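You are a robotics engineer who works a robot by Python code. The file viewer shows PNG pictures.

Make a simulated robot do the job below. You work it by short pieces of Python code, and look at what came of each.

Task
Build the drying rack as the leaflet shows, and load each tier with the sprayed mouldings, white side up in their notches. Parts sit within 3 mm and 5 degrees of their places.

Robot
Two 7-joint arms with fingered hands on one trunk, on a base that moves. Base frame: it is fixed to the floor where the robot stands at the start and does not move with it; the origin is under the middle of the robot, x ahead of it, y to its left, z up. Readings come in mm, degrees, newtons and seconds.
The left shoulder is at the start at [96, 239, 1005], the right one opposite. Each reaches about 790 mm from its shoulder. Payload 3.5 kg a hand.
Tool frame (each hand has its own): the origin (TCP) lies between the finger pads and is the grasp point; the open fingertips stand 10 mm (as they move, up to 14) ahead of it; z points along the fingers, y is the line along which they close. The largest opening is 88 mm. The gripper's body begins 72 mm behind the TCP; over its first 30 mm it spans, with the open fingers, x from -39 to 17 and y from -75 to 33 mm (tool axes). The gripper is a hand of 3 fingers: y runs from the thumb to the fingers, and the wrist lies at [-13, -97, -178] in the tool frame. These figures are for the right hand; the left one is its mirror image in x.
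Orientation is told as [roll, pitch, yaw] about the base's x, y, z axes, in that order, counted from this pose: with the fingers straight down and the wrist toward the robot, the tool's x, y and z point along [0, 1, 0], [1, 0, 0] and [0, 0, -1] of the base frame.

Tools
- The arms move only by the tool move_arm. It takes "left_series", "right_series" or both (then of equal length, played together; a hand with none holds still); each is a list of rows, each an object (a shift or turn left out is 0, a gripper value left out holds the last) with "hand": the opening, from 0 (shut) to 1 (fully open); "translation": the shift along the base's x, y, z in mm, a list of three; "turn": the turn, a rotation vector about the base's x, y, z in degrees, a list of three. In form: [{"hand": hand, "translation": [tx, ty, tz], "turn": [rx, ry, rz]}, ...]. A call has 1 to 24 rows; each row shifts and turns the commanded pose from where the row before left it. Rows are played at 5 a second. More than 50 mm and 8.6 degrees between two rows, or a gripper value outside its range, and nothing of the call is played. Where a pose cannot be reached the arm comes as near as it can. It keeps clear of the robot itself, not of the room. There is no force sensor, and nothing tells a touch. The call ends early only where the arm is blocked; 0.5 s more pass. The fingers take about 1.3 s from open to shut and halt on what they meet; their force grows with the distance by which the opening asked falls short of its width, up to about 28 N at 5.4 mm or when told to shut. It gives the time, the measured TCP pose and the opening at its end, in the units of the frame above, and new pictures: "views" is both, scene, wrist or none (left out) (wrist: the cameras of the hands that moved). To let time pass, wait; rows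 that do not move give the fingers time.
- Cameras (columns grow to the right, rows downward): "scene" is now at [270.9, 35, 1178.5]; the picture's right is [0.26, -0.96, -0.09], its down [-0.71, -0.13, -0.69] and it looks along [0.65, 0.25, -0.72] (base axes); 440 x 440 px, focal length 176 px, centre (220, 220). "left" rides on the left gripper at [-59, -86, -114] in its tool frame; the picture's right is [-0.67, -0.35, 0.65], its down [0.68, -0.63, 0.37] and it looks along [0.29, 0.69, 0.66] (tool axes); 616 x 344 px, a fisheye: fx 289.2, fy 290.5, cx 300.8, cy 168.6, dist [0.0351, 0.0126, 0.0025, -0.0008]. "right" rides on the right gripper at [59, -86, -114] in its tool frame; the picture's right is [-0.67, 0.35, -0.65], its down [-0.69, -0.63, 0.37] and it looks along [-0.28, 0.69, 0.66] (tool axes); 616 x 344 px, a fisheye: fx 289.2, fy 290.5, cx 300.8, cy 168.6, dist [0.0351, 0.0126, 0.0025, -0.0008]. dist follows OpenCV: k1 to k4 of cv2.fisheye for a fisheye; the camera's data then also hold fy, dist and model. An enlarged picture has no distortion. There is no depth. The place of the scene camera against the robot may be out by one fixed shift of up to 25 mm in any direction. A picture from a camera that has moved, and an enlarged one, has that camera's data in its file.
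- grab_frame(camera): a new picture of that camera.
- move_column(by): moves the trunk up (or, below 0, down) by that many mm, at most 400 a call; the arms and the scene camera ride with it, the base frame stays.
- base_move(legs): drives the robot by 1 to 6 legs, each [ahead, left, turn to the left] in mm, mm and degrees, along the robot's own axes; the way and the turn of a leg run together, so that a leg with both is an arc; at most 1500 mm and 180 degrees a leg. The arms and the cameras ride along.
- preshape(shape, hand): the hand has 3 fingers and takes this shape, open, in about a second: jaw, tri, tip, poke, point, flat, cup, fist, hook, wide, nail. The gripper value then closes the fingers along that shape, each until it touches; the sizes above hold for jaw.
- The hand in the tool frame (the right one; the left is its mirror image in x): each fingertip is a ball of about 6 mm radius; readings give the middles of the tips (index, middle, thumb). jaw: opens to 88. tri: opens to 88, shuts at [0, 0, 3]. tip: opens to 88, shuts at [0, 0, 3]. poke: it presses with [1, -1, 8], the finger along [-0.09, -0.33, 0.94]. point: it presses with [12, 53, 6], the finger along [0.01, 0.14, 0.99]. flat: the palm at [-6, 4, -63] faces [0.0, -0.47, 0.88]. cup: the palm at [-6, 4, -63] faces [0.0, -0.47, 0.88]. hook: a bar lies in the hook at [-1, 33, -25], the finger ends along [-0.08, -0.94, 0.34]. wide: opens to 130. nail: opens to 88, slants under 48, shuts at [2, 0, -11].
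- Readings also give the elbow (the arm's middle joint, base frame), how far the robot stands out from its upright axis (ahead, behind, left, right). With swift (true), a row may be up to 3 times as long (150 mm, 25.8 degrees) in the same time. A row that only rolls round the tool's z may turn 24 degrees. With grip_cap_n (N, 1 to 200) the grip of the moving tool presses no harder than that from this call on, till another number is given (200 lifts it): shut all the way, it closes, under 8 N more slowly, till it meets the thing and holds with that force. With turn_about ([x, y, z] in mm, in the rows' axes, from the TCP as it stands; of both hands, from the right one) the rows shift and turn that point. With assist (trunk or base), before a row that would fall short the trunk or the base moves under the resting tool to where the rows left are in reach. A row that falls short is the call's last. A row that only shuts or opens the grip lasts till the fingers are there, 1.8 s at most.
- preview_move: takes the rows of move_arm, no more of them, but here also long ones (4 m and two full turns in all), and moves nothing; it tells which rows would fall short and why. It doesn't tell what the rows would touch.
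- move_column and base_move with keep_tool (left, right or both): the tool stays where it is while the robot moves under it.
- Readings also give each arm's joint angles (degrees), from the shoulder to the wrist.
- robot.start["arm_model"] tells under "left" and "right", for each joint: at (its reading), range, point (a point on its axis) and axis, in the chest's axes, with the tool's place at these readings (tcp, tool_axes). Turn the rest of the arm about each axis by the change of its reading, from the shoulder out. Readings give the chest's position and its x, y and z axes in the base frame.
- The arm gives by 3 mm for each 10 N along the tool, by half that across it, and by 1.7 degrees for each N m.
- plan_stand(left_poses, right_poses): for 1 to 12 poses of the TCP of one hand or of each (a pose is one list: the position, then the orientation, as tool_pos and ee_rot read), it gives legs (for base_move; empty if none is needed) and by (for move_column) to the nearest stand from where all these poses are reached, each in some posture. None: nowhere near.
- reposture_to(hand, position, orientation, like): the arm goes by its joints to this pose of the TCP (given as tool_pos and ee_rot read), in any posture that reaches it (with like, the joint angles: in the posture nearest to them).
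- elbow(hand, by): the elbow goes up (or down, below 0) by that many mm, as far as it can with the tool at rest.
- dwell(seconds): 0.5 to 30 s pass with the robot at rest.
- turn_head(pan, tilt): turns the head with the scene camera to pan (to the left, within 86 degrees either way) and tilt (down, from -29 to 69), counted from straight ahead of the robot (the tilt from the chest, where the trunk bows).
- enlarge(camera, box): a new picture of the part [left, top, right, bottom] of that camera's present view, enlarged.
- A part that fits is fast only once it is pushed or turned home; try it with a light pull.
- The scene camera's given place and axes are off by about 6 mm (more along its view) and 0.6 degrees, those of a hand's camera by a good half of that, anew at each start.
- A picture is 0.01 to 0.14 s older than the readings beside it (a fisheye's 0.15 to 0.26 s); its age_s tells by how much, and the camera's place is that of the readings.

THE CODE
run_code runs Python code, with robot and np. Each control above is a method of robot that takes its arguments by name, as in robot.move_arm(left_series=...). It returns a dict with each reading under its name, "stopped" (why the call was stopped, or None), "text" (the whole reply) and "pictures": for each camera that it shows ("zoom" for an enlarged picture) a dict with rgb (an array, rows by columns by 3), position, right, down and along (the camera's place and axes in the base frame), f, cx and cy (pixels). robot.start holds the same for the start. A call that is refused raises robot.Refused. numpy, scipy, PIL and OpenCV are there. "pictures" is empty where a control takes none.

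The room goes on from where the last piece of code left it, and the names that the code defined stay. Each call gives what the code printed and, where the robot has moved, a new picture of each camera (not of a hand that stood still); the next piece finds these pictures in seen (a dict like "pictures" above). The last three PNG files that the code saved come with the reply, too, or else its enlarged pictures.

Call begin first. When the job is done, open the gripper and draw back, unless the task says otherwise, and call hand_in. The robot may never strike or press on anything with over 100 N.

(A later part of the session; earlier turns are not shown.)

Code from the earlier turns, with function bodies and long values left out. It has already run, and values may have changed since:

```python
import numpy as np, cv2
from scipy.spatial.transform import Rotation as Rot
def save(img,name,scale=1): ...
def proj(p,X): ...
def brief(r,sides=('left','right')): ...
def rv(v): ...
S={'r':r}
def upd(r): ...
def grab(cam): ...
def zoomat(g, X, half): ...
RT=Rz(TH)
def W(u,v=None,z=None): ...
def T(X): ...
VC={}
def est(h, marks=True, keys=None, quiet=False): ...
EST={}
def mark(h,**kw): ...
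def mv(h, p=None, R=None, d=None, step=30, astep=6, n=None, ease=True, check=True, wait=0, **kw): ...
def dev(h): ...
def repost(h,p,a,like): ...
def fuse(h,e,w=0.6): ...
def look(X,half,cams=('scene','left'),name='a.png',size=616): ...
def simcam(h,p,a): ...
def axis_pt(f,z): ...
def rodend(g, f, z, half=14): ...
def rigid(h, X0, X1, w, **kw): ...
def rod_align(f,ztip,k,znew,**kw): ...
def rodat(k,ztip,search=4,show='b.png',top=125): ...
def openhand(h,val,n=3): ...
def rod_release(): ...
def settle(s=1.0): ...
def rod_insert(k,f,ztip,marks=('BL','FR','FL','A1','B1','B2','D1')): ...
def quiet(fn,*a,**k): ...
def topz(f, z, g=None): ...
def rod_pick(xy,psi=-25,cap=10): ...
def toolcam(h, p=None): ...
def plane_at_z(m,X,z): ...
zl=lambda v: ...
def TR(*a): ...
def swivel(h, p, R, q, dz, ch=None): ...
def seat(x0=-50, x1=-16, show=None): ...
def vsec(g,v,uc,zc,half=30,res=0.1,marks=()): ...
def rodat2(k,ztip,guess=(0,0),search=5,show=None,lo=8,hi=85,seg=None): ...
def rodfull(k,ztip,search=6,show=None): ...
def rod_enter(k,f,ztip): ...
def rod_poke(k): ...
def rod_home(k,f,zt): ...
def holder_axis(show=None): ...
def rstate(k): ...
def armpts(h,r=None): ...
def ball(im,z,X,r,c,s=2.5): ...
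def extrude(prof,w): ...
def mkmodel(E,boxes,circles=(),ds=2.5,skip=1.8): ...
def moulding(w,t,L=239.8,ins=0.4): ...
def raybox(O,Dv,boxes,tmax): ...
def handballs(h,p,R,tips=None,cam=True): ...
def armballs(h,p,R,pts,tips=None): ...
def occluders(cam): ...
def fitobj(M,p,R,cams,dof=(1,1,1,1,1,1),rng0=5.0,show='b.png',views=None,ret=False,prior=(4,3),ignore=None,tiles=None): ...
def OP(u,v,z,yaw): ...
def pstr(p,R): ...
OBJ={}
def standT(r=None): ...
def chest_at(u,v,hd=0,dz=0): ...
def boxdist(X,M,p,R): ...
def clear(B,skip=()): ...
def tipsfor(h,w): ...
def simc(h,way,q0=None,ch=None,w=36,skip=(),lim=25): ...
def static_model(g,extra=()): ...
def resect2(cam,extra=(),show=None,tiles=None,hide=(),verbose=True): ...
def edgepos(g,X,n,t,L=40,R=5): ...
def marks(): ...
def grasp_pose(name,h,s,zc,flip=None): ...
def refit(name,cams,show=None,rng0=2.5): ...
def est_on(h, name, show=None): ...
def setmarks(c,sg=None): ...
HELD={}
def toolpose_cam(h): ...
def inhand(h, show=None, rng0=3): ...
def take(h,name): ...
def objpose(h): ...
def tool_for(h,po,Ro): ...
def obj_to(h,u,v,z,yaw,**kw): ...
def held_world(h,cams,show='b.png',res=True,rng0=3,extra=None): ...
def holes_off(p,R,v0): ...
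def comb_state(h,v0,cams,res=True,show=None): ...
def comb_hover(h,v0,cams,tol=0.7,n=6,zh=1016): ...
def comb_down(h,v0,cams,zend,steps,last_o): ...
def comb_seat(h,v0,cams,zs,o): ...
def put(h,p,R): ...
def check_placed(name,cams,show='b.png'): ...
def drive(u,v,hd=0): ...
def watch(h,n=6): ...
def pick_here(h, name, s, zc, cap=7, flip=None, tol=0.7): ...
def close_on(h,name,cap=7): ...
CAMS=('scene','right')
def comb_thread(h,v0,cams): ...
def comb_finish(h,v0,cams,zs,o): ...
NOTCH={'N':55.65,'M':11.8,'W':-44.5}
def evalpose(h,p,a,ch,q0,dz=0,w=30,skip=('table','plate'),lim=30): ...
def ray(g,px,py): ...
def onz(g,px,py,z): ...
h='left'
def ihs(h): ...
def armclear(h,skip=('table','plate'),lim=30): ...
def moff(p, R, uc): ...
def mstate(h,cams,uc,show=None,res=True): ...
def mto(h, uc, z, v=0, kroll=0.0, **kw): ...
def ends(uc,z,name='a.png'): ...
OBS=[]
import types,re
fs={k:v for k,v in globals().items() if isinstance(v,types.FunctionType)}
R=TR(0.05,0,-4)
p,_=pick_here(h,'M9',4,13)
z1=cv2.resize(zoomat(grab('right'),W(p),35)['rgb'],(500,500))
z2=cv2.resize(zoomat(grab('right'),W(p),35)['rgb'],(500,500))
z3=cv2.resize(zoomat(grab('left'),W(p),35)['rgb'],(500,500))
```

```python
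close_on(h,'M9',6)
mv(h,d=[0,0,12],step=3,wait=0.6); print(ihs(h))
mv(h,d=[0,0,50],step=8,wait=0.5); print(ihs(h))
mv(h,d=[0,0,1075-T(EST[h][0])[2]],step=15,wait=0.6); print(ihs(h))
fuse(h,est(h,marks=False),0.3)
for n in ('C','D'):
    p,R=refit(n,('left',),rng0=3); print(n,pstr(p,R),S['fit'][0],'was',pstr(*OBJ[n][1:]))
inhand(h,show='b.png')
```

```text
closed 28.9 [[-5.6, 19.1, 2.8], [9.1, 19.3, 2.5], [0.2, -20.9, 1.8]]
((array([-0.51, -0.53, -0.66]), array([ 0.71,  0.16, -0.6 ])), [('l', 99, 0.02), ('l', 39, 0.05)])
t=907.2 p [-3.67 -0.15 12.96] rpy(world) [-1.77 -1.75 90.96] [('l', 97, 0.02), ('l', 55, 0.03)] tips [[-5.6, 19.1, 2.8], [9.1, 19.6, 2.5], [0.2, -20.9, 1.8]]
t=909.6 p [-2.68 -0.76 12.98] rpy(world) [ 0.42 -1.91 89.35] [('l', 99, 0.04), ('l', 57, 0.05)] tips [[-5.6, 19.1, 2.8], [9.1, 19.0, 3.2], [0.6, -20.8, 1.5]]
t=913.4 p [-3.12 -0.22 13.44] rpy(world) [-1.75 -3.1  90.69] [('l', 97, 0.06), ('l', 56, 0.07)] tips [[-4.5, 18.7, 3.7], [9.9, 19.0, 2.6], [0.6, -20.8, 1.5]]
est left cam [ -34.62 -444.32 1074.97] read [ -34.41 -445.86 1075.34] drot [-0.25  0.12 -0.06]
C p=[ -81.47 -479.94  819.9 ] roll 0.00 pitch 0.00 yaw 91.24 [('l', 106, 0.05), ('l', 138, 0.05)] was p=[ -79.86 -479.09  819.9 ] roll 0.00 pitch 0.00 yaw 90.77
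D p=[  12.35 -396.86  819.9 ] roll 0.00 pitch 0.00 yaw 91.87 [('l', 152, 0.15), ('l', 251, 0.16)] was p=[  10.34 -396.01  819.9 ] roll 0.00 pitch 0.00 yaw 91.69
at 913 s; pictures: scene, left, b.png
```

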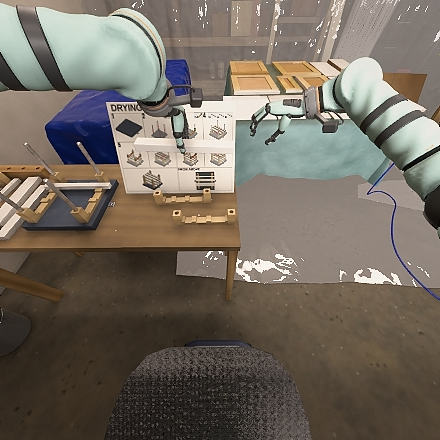

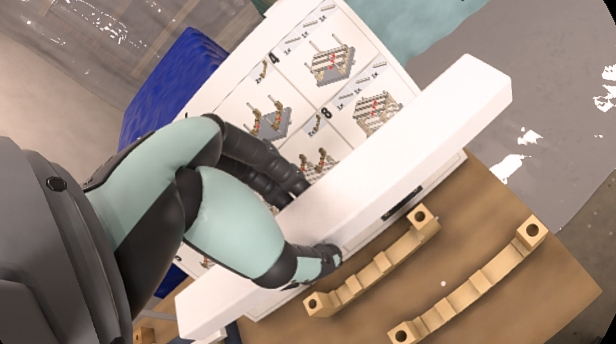

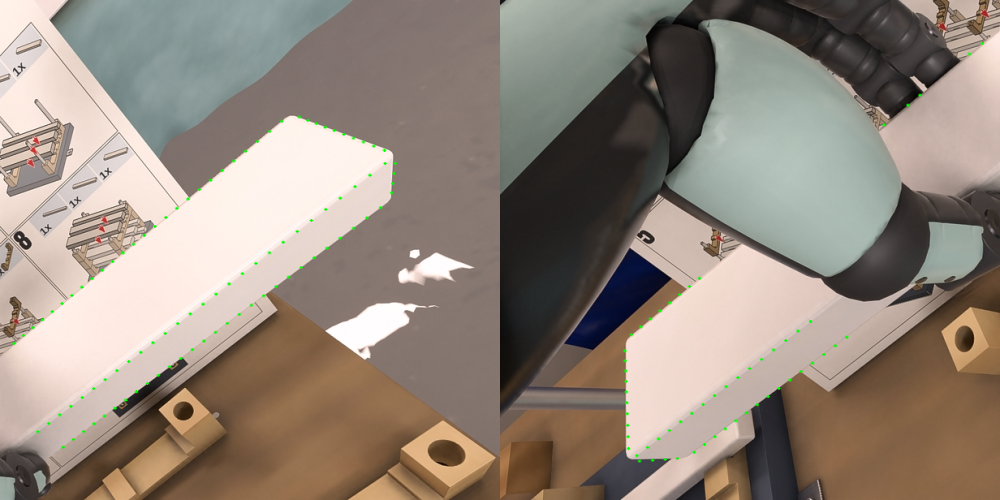

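```python
VC.clear(); resect2('scene',verbose=True,extra=[OBJ['A'],OBJ['B']])
for n in ('C','D'):
    p,R=refit(n,('left','right'),rng0=3); print(n,pstr(p,R),S['fit'][0]); OBJ[n]=(OBJ[n][0],p,R); setmarks(n)
def mto(h,uc,z,v=0,kroll=0.0,tilt=0.0,**kw):
    # held moulding along v with its middle at (uc,v,z); tilt>0: left end higher (degrees); tilt None keeps the present one
    p,R=objpose(h); e=Rot.from_matrix(RT.T@R).as_euler('xyz',degrees=True); sg=1 if e[2]>0 else -1
    Rn=RT@Rot.from_euler('xyz',[e[0]*(1-kroll),e[1] if tilt is None else -sg*tilt,90*sg],degrees=True).as_matrix()
    pp,RR=tool_for(h,W(uc,v,z),Rn); return mv(h,pp,RR,**kw)
def lean(h): return Rot.from_matrix(RT.T@EST[h][1]@TR(0).T@RT).as_euler('xyz',degrees=True).round(1)
drive(-553,-135); upd(robot.turn_head(pan=10,tilt=40)); print(ihs(h))
uc=NOTCH['M']; mto(h,uc,1045,tilt=None,step=15,astep=2,wait=0.6); print(ihs(h),lean(h)); brief(S['r'],('left','right'))
mstate(h,CAMS,uc,show='b.png',res='v')
p,R=EST[h]; simc(h,[(T(p)-[0,0,100],(R,)),(T(p)-[0,0,190],(R,))],w=30,skip=('table','plate'),lim=30)
```

```text
resect2 scene [-0.72  1.1   0.67  0.06  0.1  -0.01] [('s', 273, 0.15), ('s', 275, 0.19), ('s', 615, 0.16), ('s', 762, 0.13), ('s', 495, 0.14)]
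C p=[ -81.61 -479.97  819.9 ] roll 0.00 pitch 0.00 yaw 91.28 [('l', 106, 0.1), ('l', 138, 0.16), ('r', 182, 0.05), ('r', 166, 0.12)]
D p=[  11.16 -396.91  819.9 ] roll 0.00 pitch 0.00 yaw 91.16 [('l', 140, 0.16), ('l', 238, 0.18), ('r', 166, 0.18), ('r', 185, 0.2)]
stand [-556.  -129.5    0.7]
t=917.8 p [-2.84 -0.69 12.98] rpy(world) [ 1.08 -2.76 90.84] [('l', 97, 0.09), ('l', 55, 0.04)] tips [[-4.5, 18.7, 3.7], [9.9, 19.0, 2.6], [0.6, -20.8, 1.5]]
t=920.0 p [-2.94 -0.71 13.18] rpy(world) [ 1.35 -3.21 90.04] [('l', 99, 0.07), ('l', 54, 0.02)] tips [[-4.5, 18.7, 3.7], [9.9, 19.0, 2.6], [0.6, -20.8, 1.5]] [-4.2  0.1 -0.6]
t=920.0 stopped=None base=[143.2, -51.6, 8.7] chest=[162.3, -51.2, 1147.2]
 left pos=[687.1, 159.9, 1058.7] rot=[-4.2, 0.0, 7.2] w=28.6 q=[111.1, 63.0, -90.7, 104.5, 95.6, -73.0, 93.0] elbow=[389.9, 382.8, 1273.2]
 right pos=[805.8, -89.2, 1059.8] rot=[-0.1, -25.1, 80.6] w=30.4 q=[77.3, 47.9, -42.7, 60.7, 140.2, -74.4, -34.0] elbow=[536.7, -379.0, 1122.0]
resect2 scene [-0.44 -0.16 -0.69  0.08 -0.01  0.02] [('s', 235, 0.13), ('s', 166, 0.16), ('s', 440, 0.11), ('s', 347, 0.12), ('s', 441, 0.09)]
resect2 right [-0.47  1.71  1.2  -0.1   0.01  0.01] [('r', 223, 0.09), ('r', 450, 0.11), ('r', 338, 0.07), ('r', 537, 0.13), ('r', 451, 0.09)]
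t=920 du(L,R) [-1.12 -1.6 ] z [1051.05 1041.48] v -0.21 roll -1.7 [('s', 99, 0.06), ('s', 89, 0.16), ('r', 81, 0.27), ('r', 84, 0.31)] {}
[ 13.   4. 958.]  [100.  59. -94. 105.  79. -66.  99.] err 0.0 m 39 elb [-231.  262. 1220.] {}
[ 13.   4. 868.]  [ 90.  53. -96. 101.  64. -61. 105.] err 0.0 m 43 elb [-219.  253. 1166.] {'FR': (11.2, 41), 'FL': (8.1, 40), 'M8': (1.1, 13)}
at 920 s; pictures: scene, right, left, b.png
```

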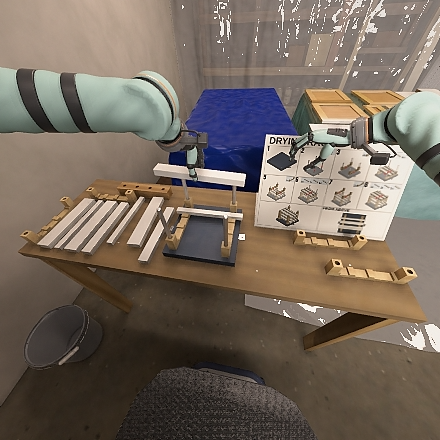

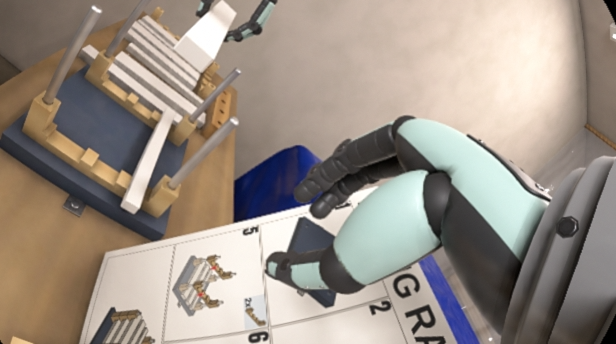

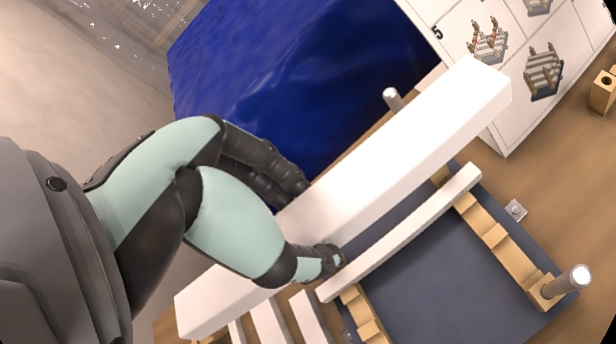

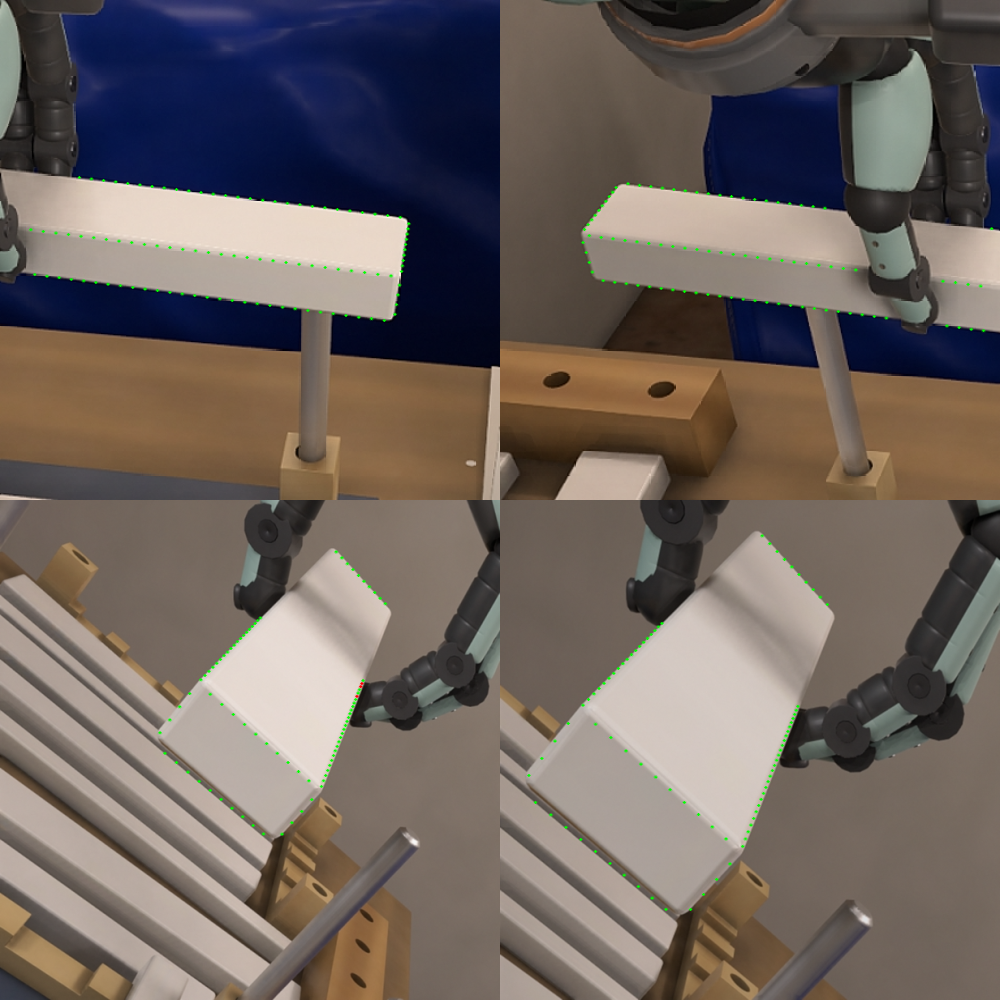

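```python
mto(h,uc,960,tilt=None,step=12,astep=1.5,wait=0.6); mstate(h,CAMS,uc); print(lean(h))
mto(h,uc,900,tilt=None,step=10,astep=1.5,wait=0.6); mstate(h,CAMS,uc); print(lean(h))
mto(h,uc,880,tilt=None,step=5,astep=1.5,wait=0.6); mstate(h,CAMS,uc); print(lean(h),dev(h))
look((-88,0,1010),120,cams=('scene','right'),size=616)
```

```text
t=923 du(L,R) [0.03 0.56] z [963.86 953.45] v 0.04 roll 0.9 [('s', 97, 0.04), ('s', 81, 0.12), ('r', 75, 0.12), ('r', 51, 0.22)] {}
[-4.2  0.1 -0.4]
t=925 du(L,R) [2.15 0.05] z [904.65 895.2 ] v -0.46 roll 0.8 [('s', 88, 0.05), ('s', 68, 0.11), ('r', 111, 0.14), ('r', 64, 0.15)] {'FL': (29.3, 39), 'FR': (21.0, 41)}
[-4.2  0.1 -0.6]
t=927 du(L,R) [-0.92  0.76] z [884.95 873.77] v 1.41 roll 2.1 [('s', 85, 0.09), ('s', 57, 0.05), ('r', 61, 0.05), ('r', 31, 0.13)] {'FL': (22.5, 39), 'FR': (11.4, 41), 'M8': (16.7, 11)}
[-4.2  0.1  0.1] (array([-0.5,  0.3,  0.4]), array([ 0.07,  0.08, -0.2 ]))
at 927 s; pictures: scene, left, a.png
```

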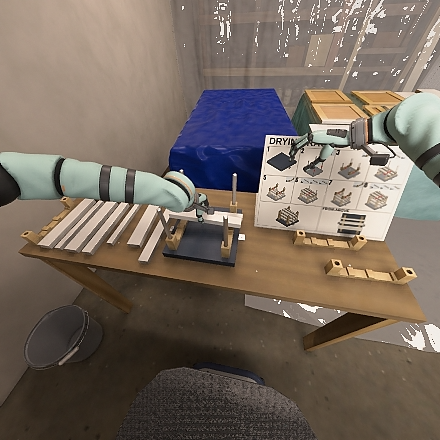

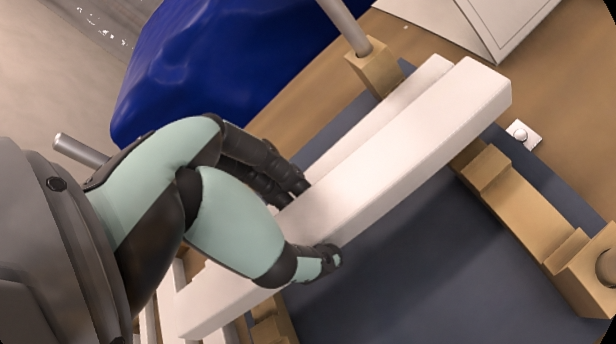

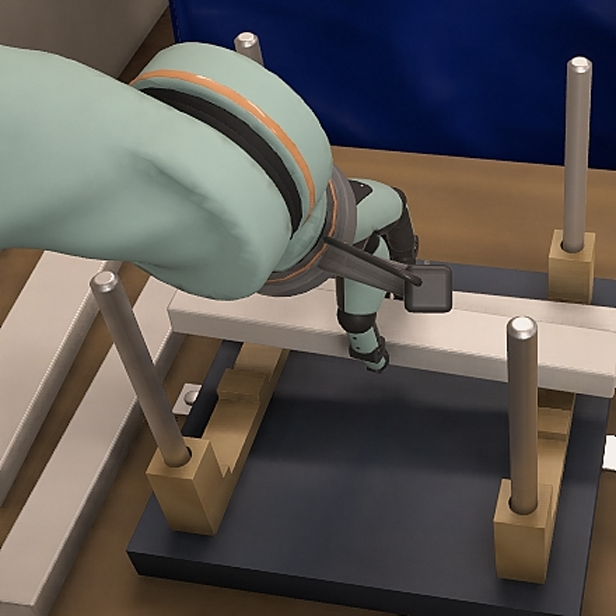

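```python
def mline(h,cams,uc,zlow,tilt,tol=0.7,n=4):
    for i in range(n):
        mto(h,uc,zlow+84.4*np.sin(np.radians(abs(tilt))),tilt=tilt,step=4,astep=1,ease=False,wait=0.6); du,z,v=mstate(h,cams,uc)
        if abs(du).max()<tol and abs(v)<1.2: return True
    return False
print(mline(h,CAMS,uc,865,2.0),lean(h))
ends(uc,864)
```

```text
t=928 du(L,R) [-0.15  0.03] z [871.53 865.44] v -0.67 roll 1.2 [('s', 79, 0.07), ('s', 51, 0.05), ('r', 65, 0.11), ('r', 29, 0.05)] {'FL': (12.1, 40), 'FR': (14.6, 41), 'M8': (8.9, 11)}
True [-6.   0.1 -0.5]
at 929 s; pictures: scene, left, a.png
```

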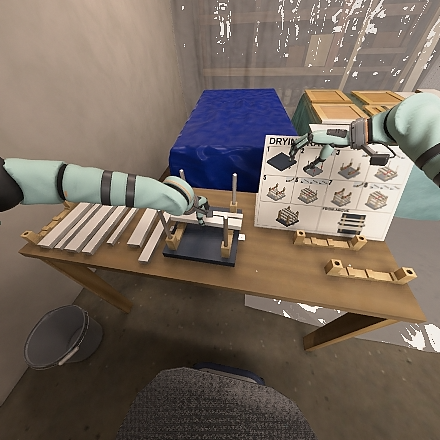

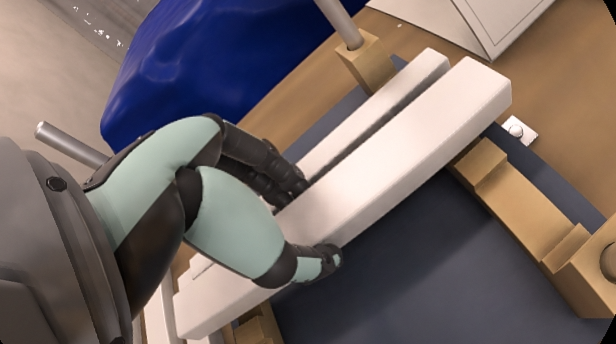

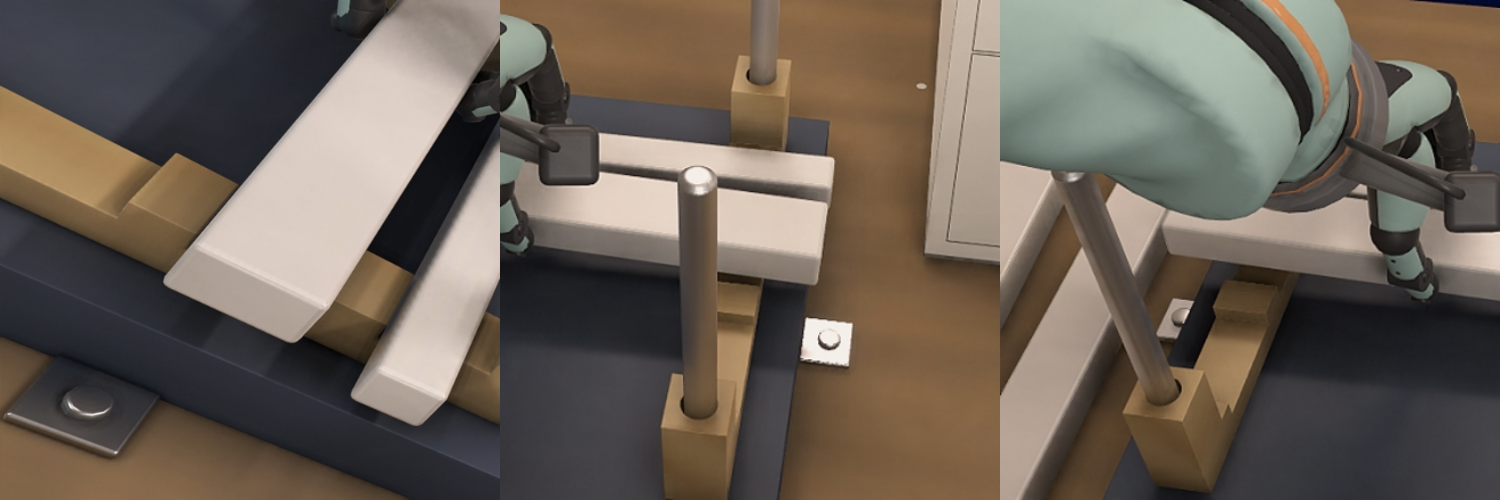

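```python
mv(h,d=[0,0.3,-6.5],n=3,ease=False,wait=0.5); du,z,v=mstate(h,CAMS,uc)
if abs(du).max()<0.9 and z[1]<861:
    mv(h,R=RT@rv([1.0,0,0])@RT.T@EST[h][1],d=[-du.mean()*0.5,-v*0.5,-(z.mean()-857)],n=3,ease=False,wait=0.5); du,z,v=mstate(h,CAMS,uc); print(lean(h))
ends(uc,860)
```

```text
t=930 du(L,R) [0.16 0.2 ] z [864.84 859.06] v 0.26 roll 1.2 [('s', 76, 0.1), ('s', 45, 0.07), ('r', 67, 0.06), ('r', 29, 0.07)] {'FL': (7.5, 40), 'FR': (14.9, 41), 'M8': (5.8, 12)}
t=931 du(L,R) [-0.28  1.27] z [862.84 855.55] v -0.29 roll 0.3 [('s', 71, 0.07), ('s', 45, 0.07), ('r', 65, 0.06), ('r', 29, 0.04)] {'FL': (7.4, 40), 'FR': (12.5, 41), 'M8': (3.6, 13)}
[-5.   0.1 -0.5]
at 931 s; pictures: scene, left, a.png
```

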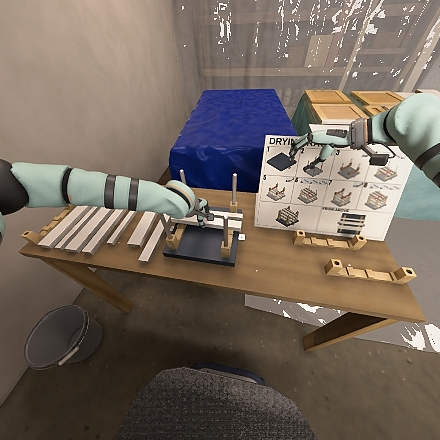

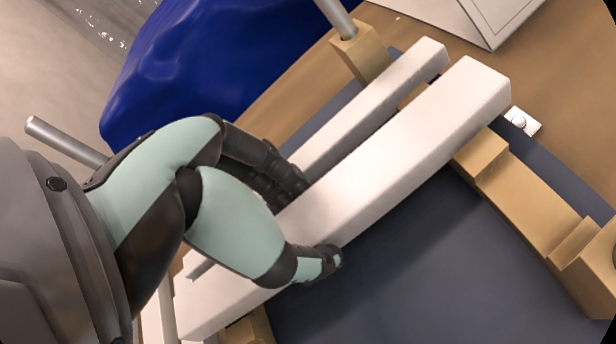

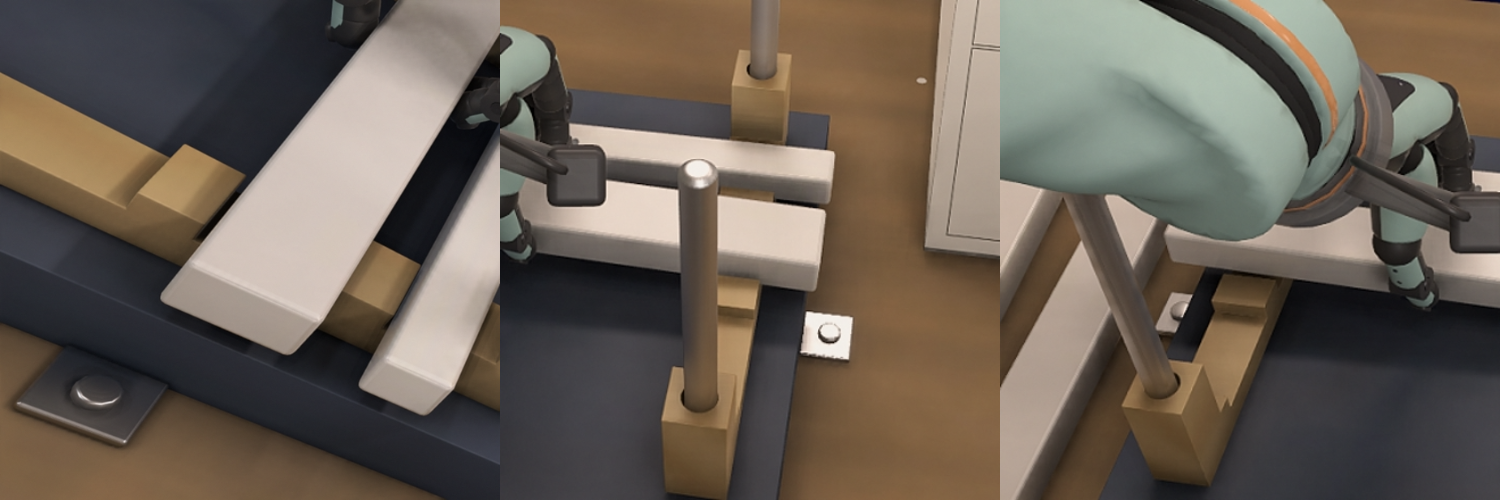

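```python
print(dev(h),S['r']['left_fingertips'])
z1=cv2.resize(zoomat(grab('scene'),W(uc-16,86,862),22)['rgb'],(500,500))
mv(h,R=RT@rv([0,0,-0.6])@RT.T@EST[h][1],d=[0.2,0,0],n=2,ease=False,wait=0.6); du,z,v=mstate(h,CAMS,uc); print(dev(h))
z2=cv2.resize(zoomat(grab('scene'),W(uc-16,86,862),22)['rgb'],(500,500))
z3=cv2.resize(zoomat(grab('right'),W(uc+10,20,865),40)['rgb'],(500,500)); save(np.hstack([z1,z2,z3]),'a.png')
```

```text
(array([ 0.5, -0.3,  3. ]), array([-0.05, -0.62, -0.12])) [[-4.5, 18.7, 3.7], [9.9, 19.0, 2.6], [0.5, -22.3, 2.4]]
t=932 du(L,R) [ 0.25 -1.1 ] z [863.52 856.77] v -0.32 roll -1.2 [('s', 71, 0.06), ('s', 43, 0.04), ('r', 93, 0.15), ('r', 64, 0.13)] {'FL': (6.6, 40), 'FR': (13.5, 41), 'M8': (3.1, 13)}
(array([ 0.4, -0.4,  3. ]), array([-0.05, -0.42,  0.18]))
at 932 s; pictures: scene, a.png
```

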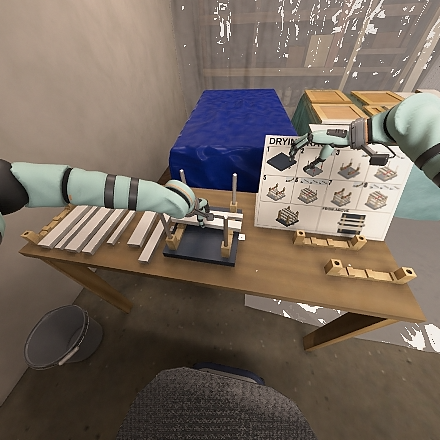

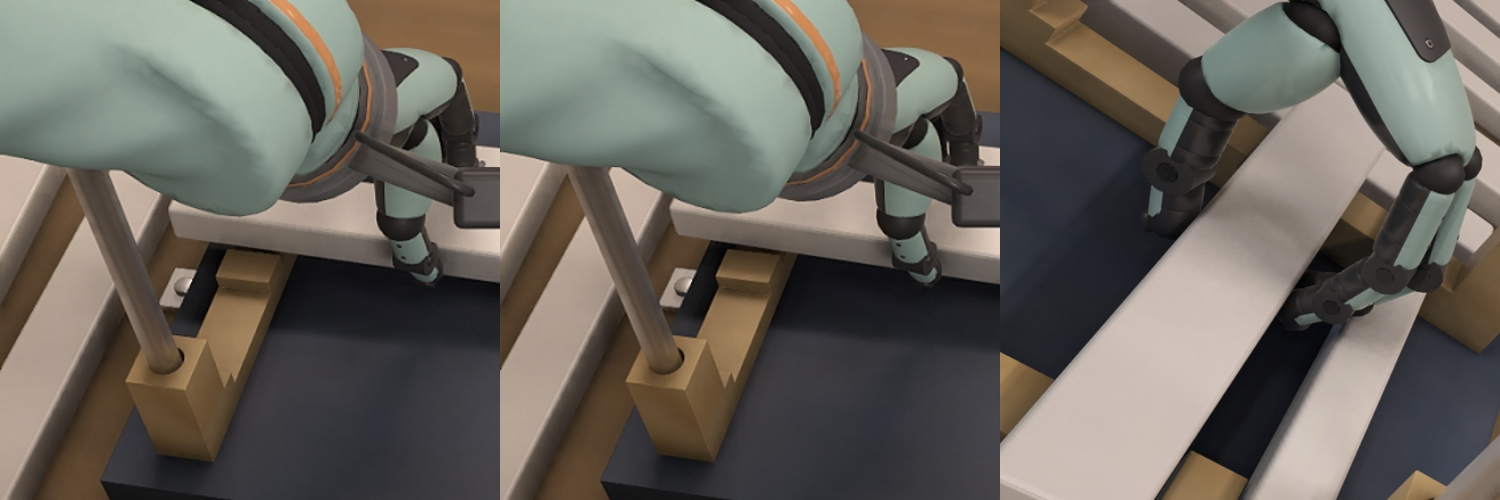

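```python
mv(h,d=[0,0,2],n=1,wait=0.6); print(dev(h)); du,z,v=mstate(h,CAMS,uc)
g=grab('right'); print(proj(g,W(np.array([[-88,85,1014.],[-88,-85,1014.]]))))
z1=robot.enlarge(camera='right',box=[90,0,250,110])['pictures']['zoom']['rgb']
z2=zoomat(grab('right'),W(uc+22,8,868),22)['rgb']; save(np.hstack([cv2.resize(z1,(int(616*z1.shape[1]/z1.shape[0]),616)),cv2.resize(z2,(616,616))]),'a.png')
p,R=check_placed('M8',CAMS,show=None); print(moff(p,R,NOTCH['N']))
```

```text
(array([ 0.2, -0.6,  1.2]), array([-0.15, -0.31,  0.18]))
t=934 du(L,R) [ 0.9  -1.21] z [864.65 856.55] v -0.66 roll 0.2 [('s', 71, 0.07), ('s', 42, 0.05), ('r', 112, 0.16), ('r', 63, 0.06)] {'FL': (7.7, 40), 'FR': (13.5, 41), 'M8': (4.2, 12)}
[[151.652  -6.586]
 [ 97.922   7.82 ]]
M8 p=[ 56.32   0.31 854.98] roll 1.21 pitch -0.37 yaw 90.12 [('s', 53, 0.13), ('s', 9, 0.17), ('r', 121, 0.05), ('r', 69, 0.04)]
(array([0.502, 0.844]), array([855.524, 854.439]), np.float64(0.30559157732415787))
at 934 s; pictures: scene, a.png
```

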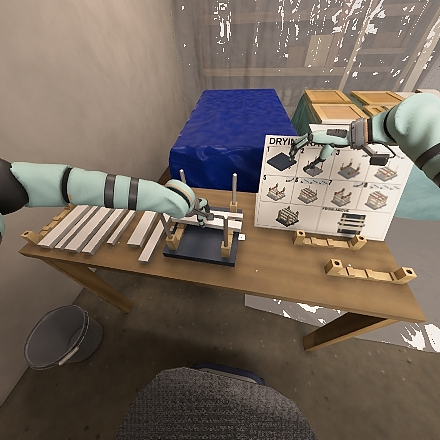

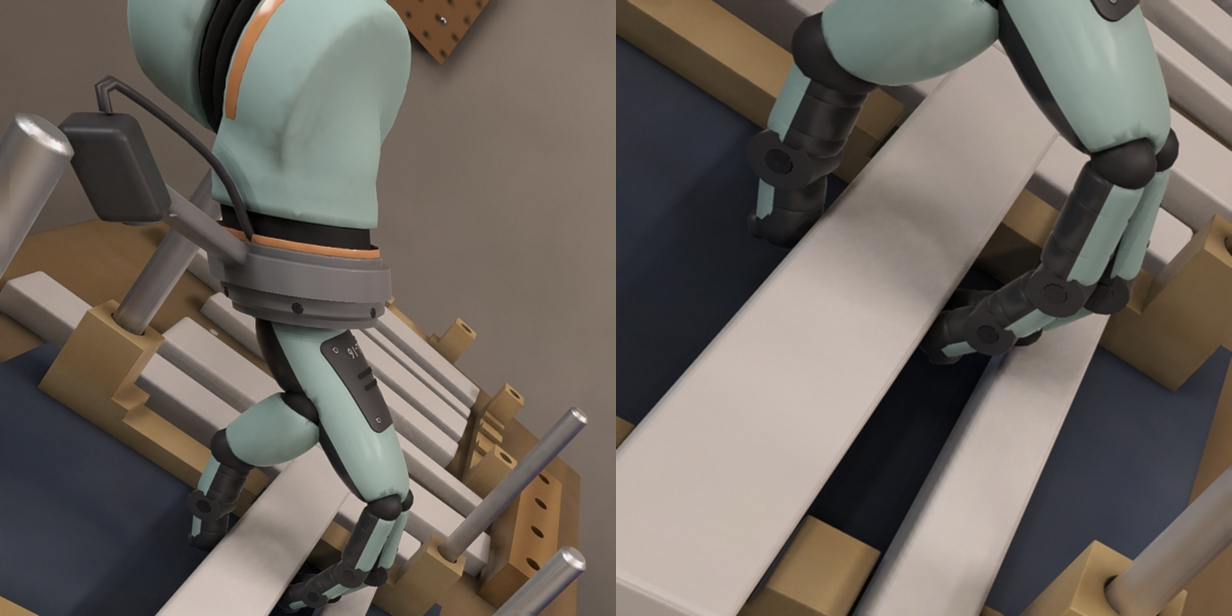

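```python
mto(h,uc,859.8,tilt=0.4,n=4,ease=False,wait=0.6); du,z,v=mstate(h,CAMS,uc); print(dev(h),lean(h))
z1=cv2.resize(zoomat(grab('scene'),W(uc-16,86,862),22)['rgb'],(500,500))
z2=cv2.resize(zoomat(grab('right'),W(uc,-90,862),35)['rgb'],(500,500))
z3=cv2.resize(zoomat(grab('right'),W(uc,85,862),35)['rgb'],(500,500)); save(np.hstack([z1,z2,z3]),'a.png')
```

```text
t=935 du(L,R) [-0.42 -1.3 ] z [861.93 858.68] v -1.29 roll 0.3 [('s', 59, 0.05), ('s', 41, 0.08), ('r', 115, 0.11), ('r', 71, 0.04)] {'FL': (0.7, 40), 'FR': (18.7, 41), 'M8': (3.1, 13)}
(array([-2.1, -0.5,  0.5]), array([ 0.3 , -0.3 , -0.13])) [-7.3  0.1 -0.4]
at 935 s; pictures: scene, a.png
```

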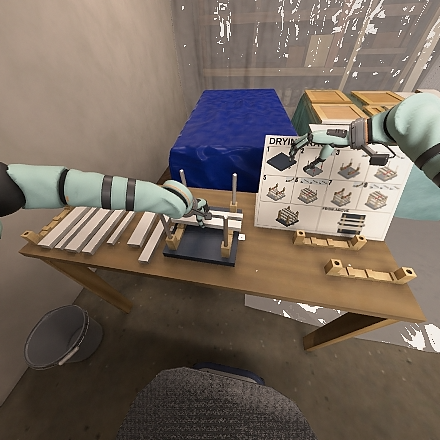

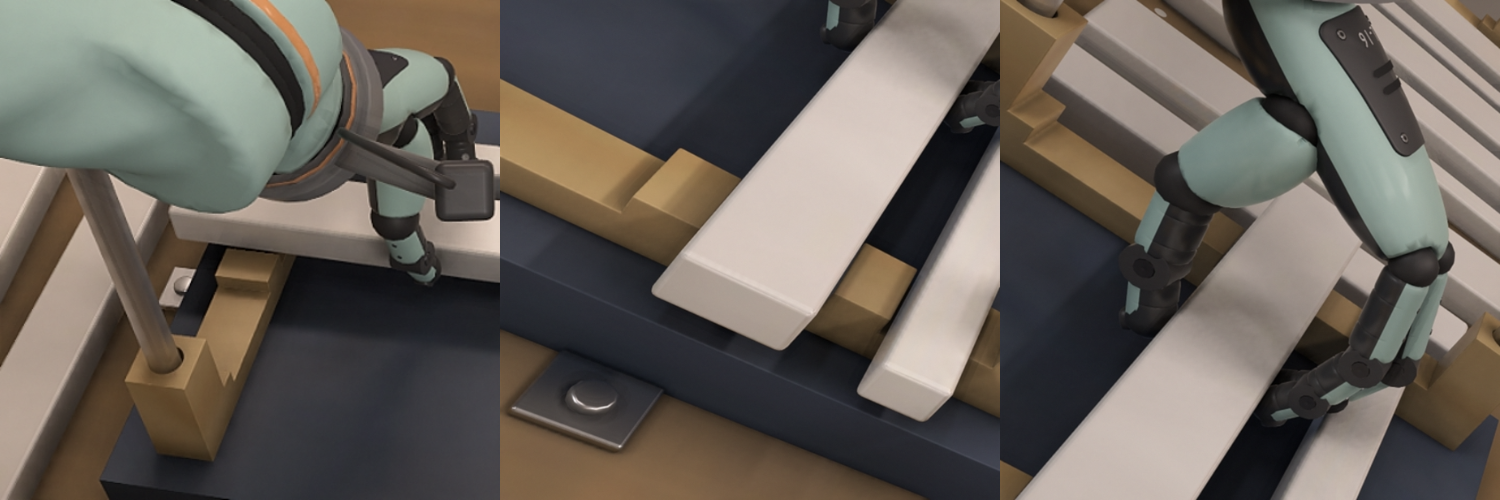

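```python
def drawbox(z,M,p,R,col=(0,255,0),k=1):
    im=cv2.resize(z['rgb'],None,fx=k,fy=k,interpolation=cv2.INTER_CUBIC) if 'im' not in z else z['im']
    for e in M['E']:
        P=np.array([p+R@(e[0]+(e[1]-e[0])*t) for t in np.linspace(0,1,max(3,int(np.linalg.norm(e[1]-e[0])/2)))]); uv=(proj(z,P)+0.5)*k-0.5
        for x,y in uv:
            if 0<=x<im.shape[1] and 0<=y<im.shape[0]: cv2.circle(im,(int(round(x)),int(round(y))),1,col,-1)
    z['im']=im; return im
resect2('left',extra=[OBJ['A'],OBJ['B']],hide=[(HELD[h][1],)+objpose(h)])
ims=[]
for c,X,hf in (('scene',(uc-16,86,862),10),('left',(uc-16,84,862),16),('right',(uc+16,84,864),16)):
    z=zoomat(grab(c),W(X),hf)
    if z is None: print(c,'none'); continue
    k=500/z['rgb'].shape[0]; a=cv2.resize(z['rgb'],None,fx=k,fy=k,interpolation=cv2.INTER_CUBIC)[:500,:500].copy()
    drawbox(z,HELD[h][1],*objpose(h),k=k); b=drawbox(z,*OBJ['B'],col=(255,0,0),k=k)[:500,:500]; ims.append(np.vstack([a,b]))
save(np.hstack(ims),'a.png')
```

```text
resect2 left [ 0.19  1.64 -1.25  0.02 -0.01 -0.02] [('l', 56, 0.06)]
at 935 s; pictures: a.png
```

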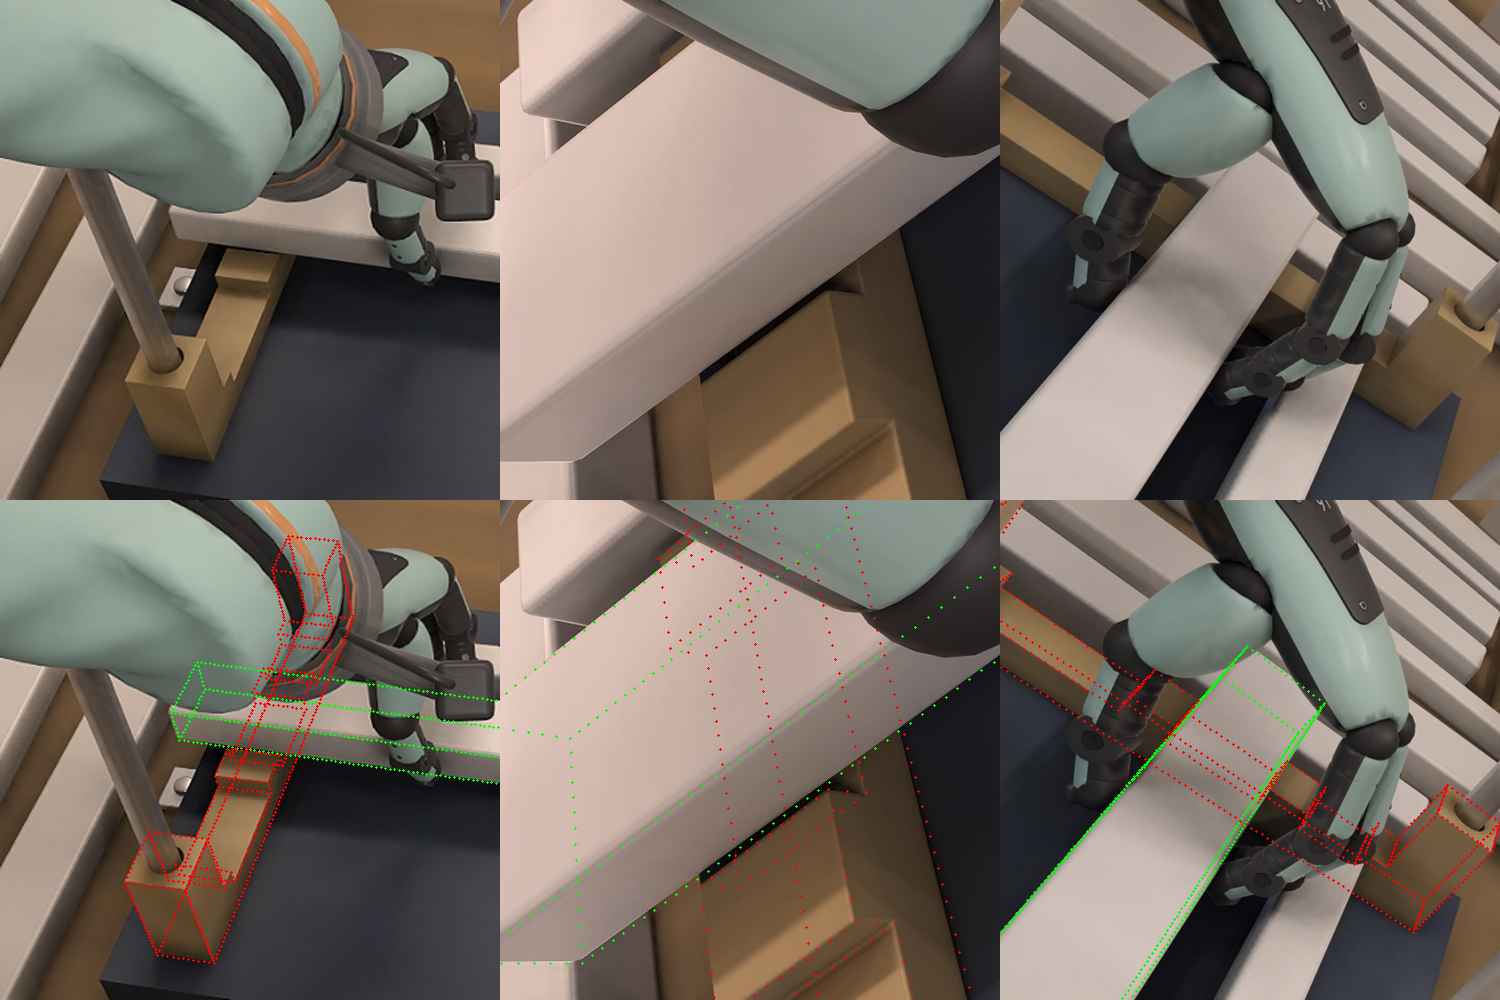

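```python
def lgap(X=None,hf=16):
    return cv2.resize(zoomat(grab(h),W(X),hf)['rgb'],(500,500))
a0=lgap((uc-16,84,862))
mv(h,R=RT@rv([0,0,0.5])@RT.T@EST[h][1],d=[-0.3,0.6,0],n=2,ease=False,wait=0.7); du,z,v=mstate(h,CAMS,uc); print(dev(h),lean(h))
save(np.hstack([a0,lgap((uc-16,84,862)),lgap((uc-16,-84,862))]),'a.png')
```

```text
t=937 du(L,R) [-0.86 -0.82] z [861.24 858.35] v 0.89 roll 0.2 [('s', 61, 0.07), ('s', 44, 0.04), ('r', 113, 0.1), ('r', 71, 0.05)] {'FL': (0.9, 40), 'FR': (18.5, 41), 'M8': (4.0, 13)}
(array([-1.5,  0.5,  0.4]), array([ 0.41, -0.3 , -0.13])) [-7.3  0.1  0.1]
at 937 s; pictures: scene, a.png
```

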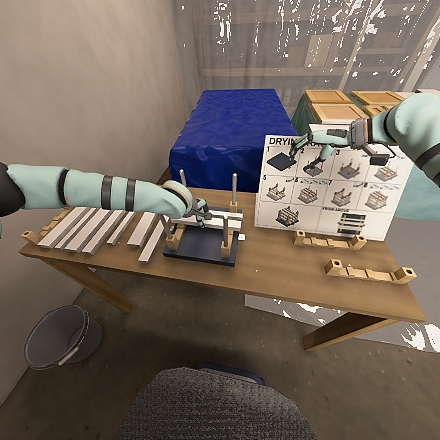

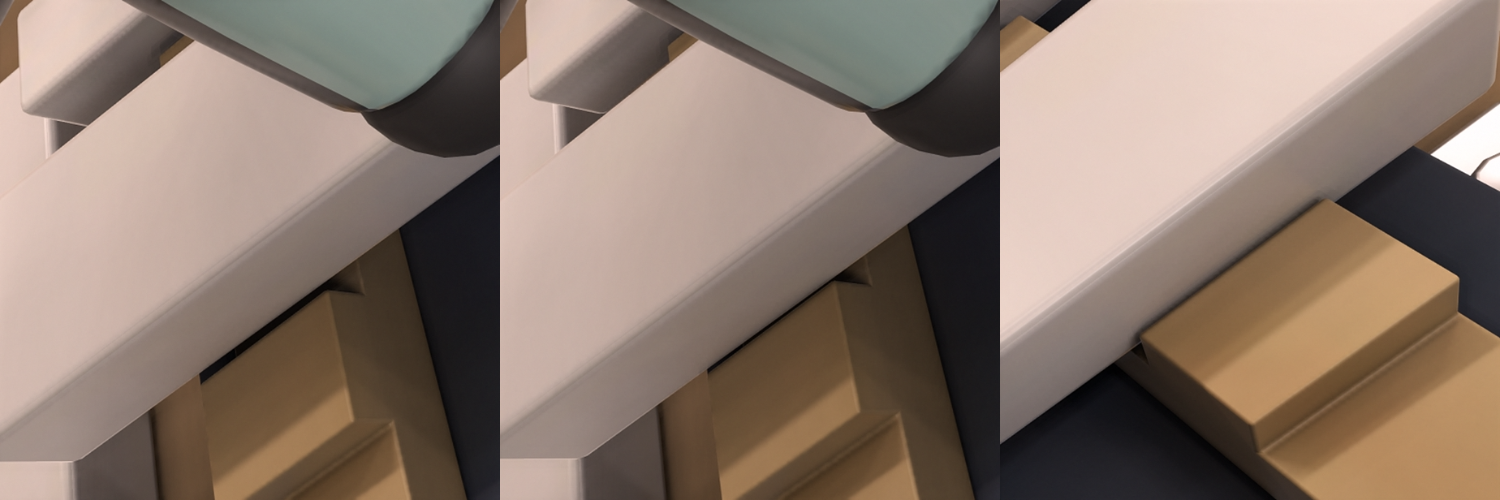

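```python
upd(robot.move_arm(left_series=[{'hand':0.395}])); settle(0.7); print(S['r']['left_fingertips'],S['r']['left_gripper_width'],dev(h))
name=put(h,*OP(uc,0,854.9,90))
save(np.hstack([lgap((uc-16,84,862)),lgap((uc-16,-84,862)),cv2.resize(zoomat(grab('right'),W(uc,0,865),40)['rgb'],(500,500))]),'a.png')
p,R=check_placed(name,CAMS,show=None); print(moff(p,R,uc))
```

```text
[[-4.9, 21.4, 2.8], [10.5, 21.3, 3.6], [0.5, -24.3, 2.5]] 33.3 (array([-2.2, -0. ,  0.8]), array([ 0.31, -0.4 , -0.13]))
M9 p=[ 11.13   1.17 856.02] roll 0.10 pitch 0.04 yaw 90.01 [('s', 62, 0.04), ('s', 47, 0.11), ('r', 116, 0.09), ('r', 88, 0.1)]
(array([-0.686, -0.656]), array([855.957, 856.08 ]), np.float64(1.1664527521856956))
at 939 s; pictures: scene, left, a.png
```

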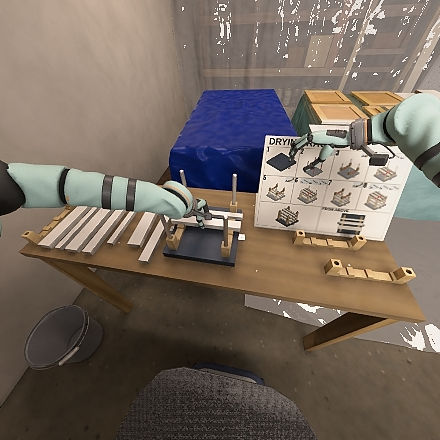

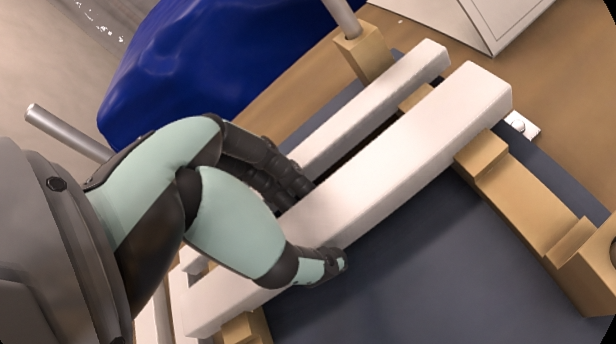

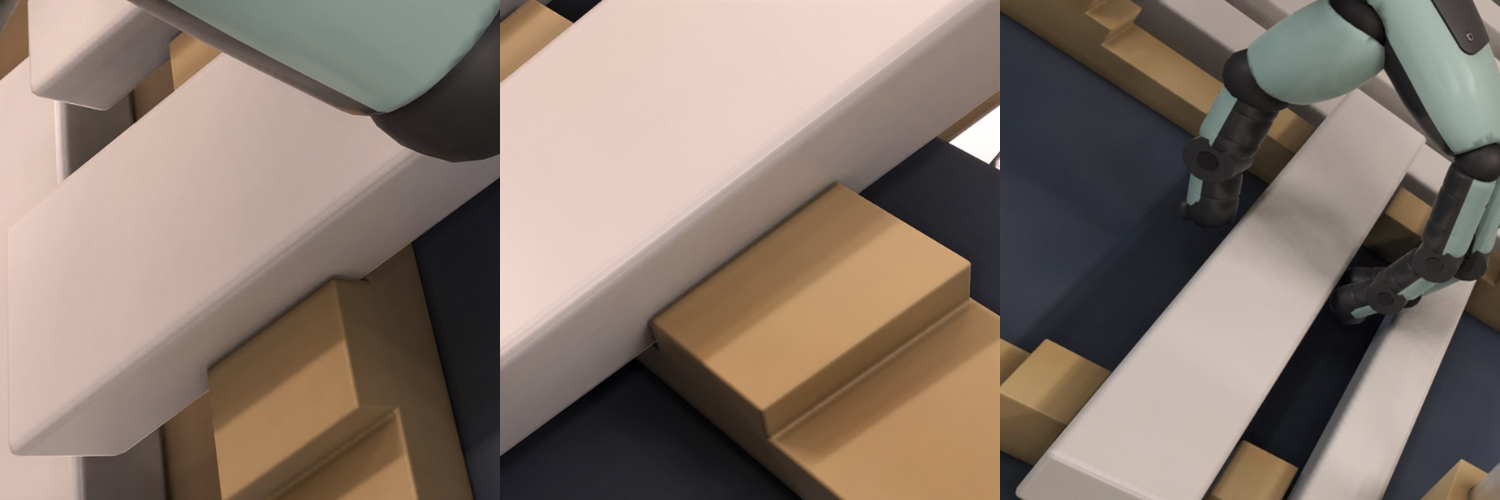

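```python
mv(h,d=[-0.5,0,14],step=3,ease=False,wait=0.5); print(dev(h))
mv(h,d=[0,0,25],R=(0,0,-4),step=8); mv(h,(11.8,0,1075),(0,),step=25,wait=0.6); EST[h]=est(h,marks=False,quiet=True)
for n,k in (('M8','N'),('M9','M')):
    p,R=check_placed(n,CAMS,show='b.png' if n=='M9' else None); print(moff(p,R,NOTCH[k]))
```

```text
(array([-0.2, -0.5,  1.5]), array([ 0.31, -0.1 , -0.04]))
M8 p=[ 57.63  -0.6  854.79] roll -0.41 pitch 0.21 yaw 89.81 [('s', 106, 0.08), ('s', 121, 0.06), ('r', 128, 0.17), ('r', 84, 0.16)]
(array([2.259, 1.708]), array([854.484, 855.094]), np.float64(-0.6047868658092521))
M9 p=[ 11.23   1.13 856.16] roll -0.31 pitch 0.04 yaw 89.98 [('s', 99, 0.11), ('s', 124, 0.1), ('r', 114, 0.12), ('r', 88, 0.09)]
(array([-0.545, -0.597]), array([856.105, 856.209]), np.float64(1.1339762755127054))
at 945 s; pictures: scene, left, b.png
```

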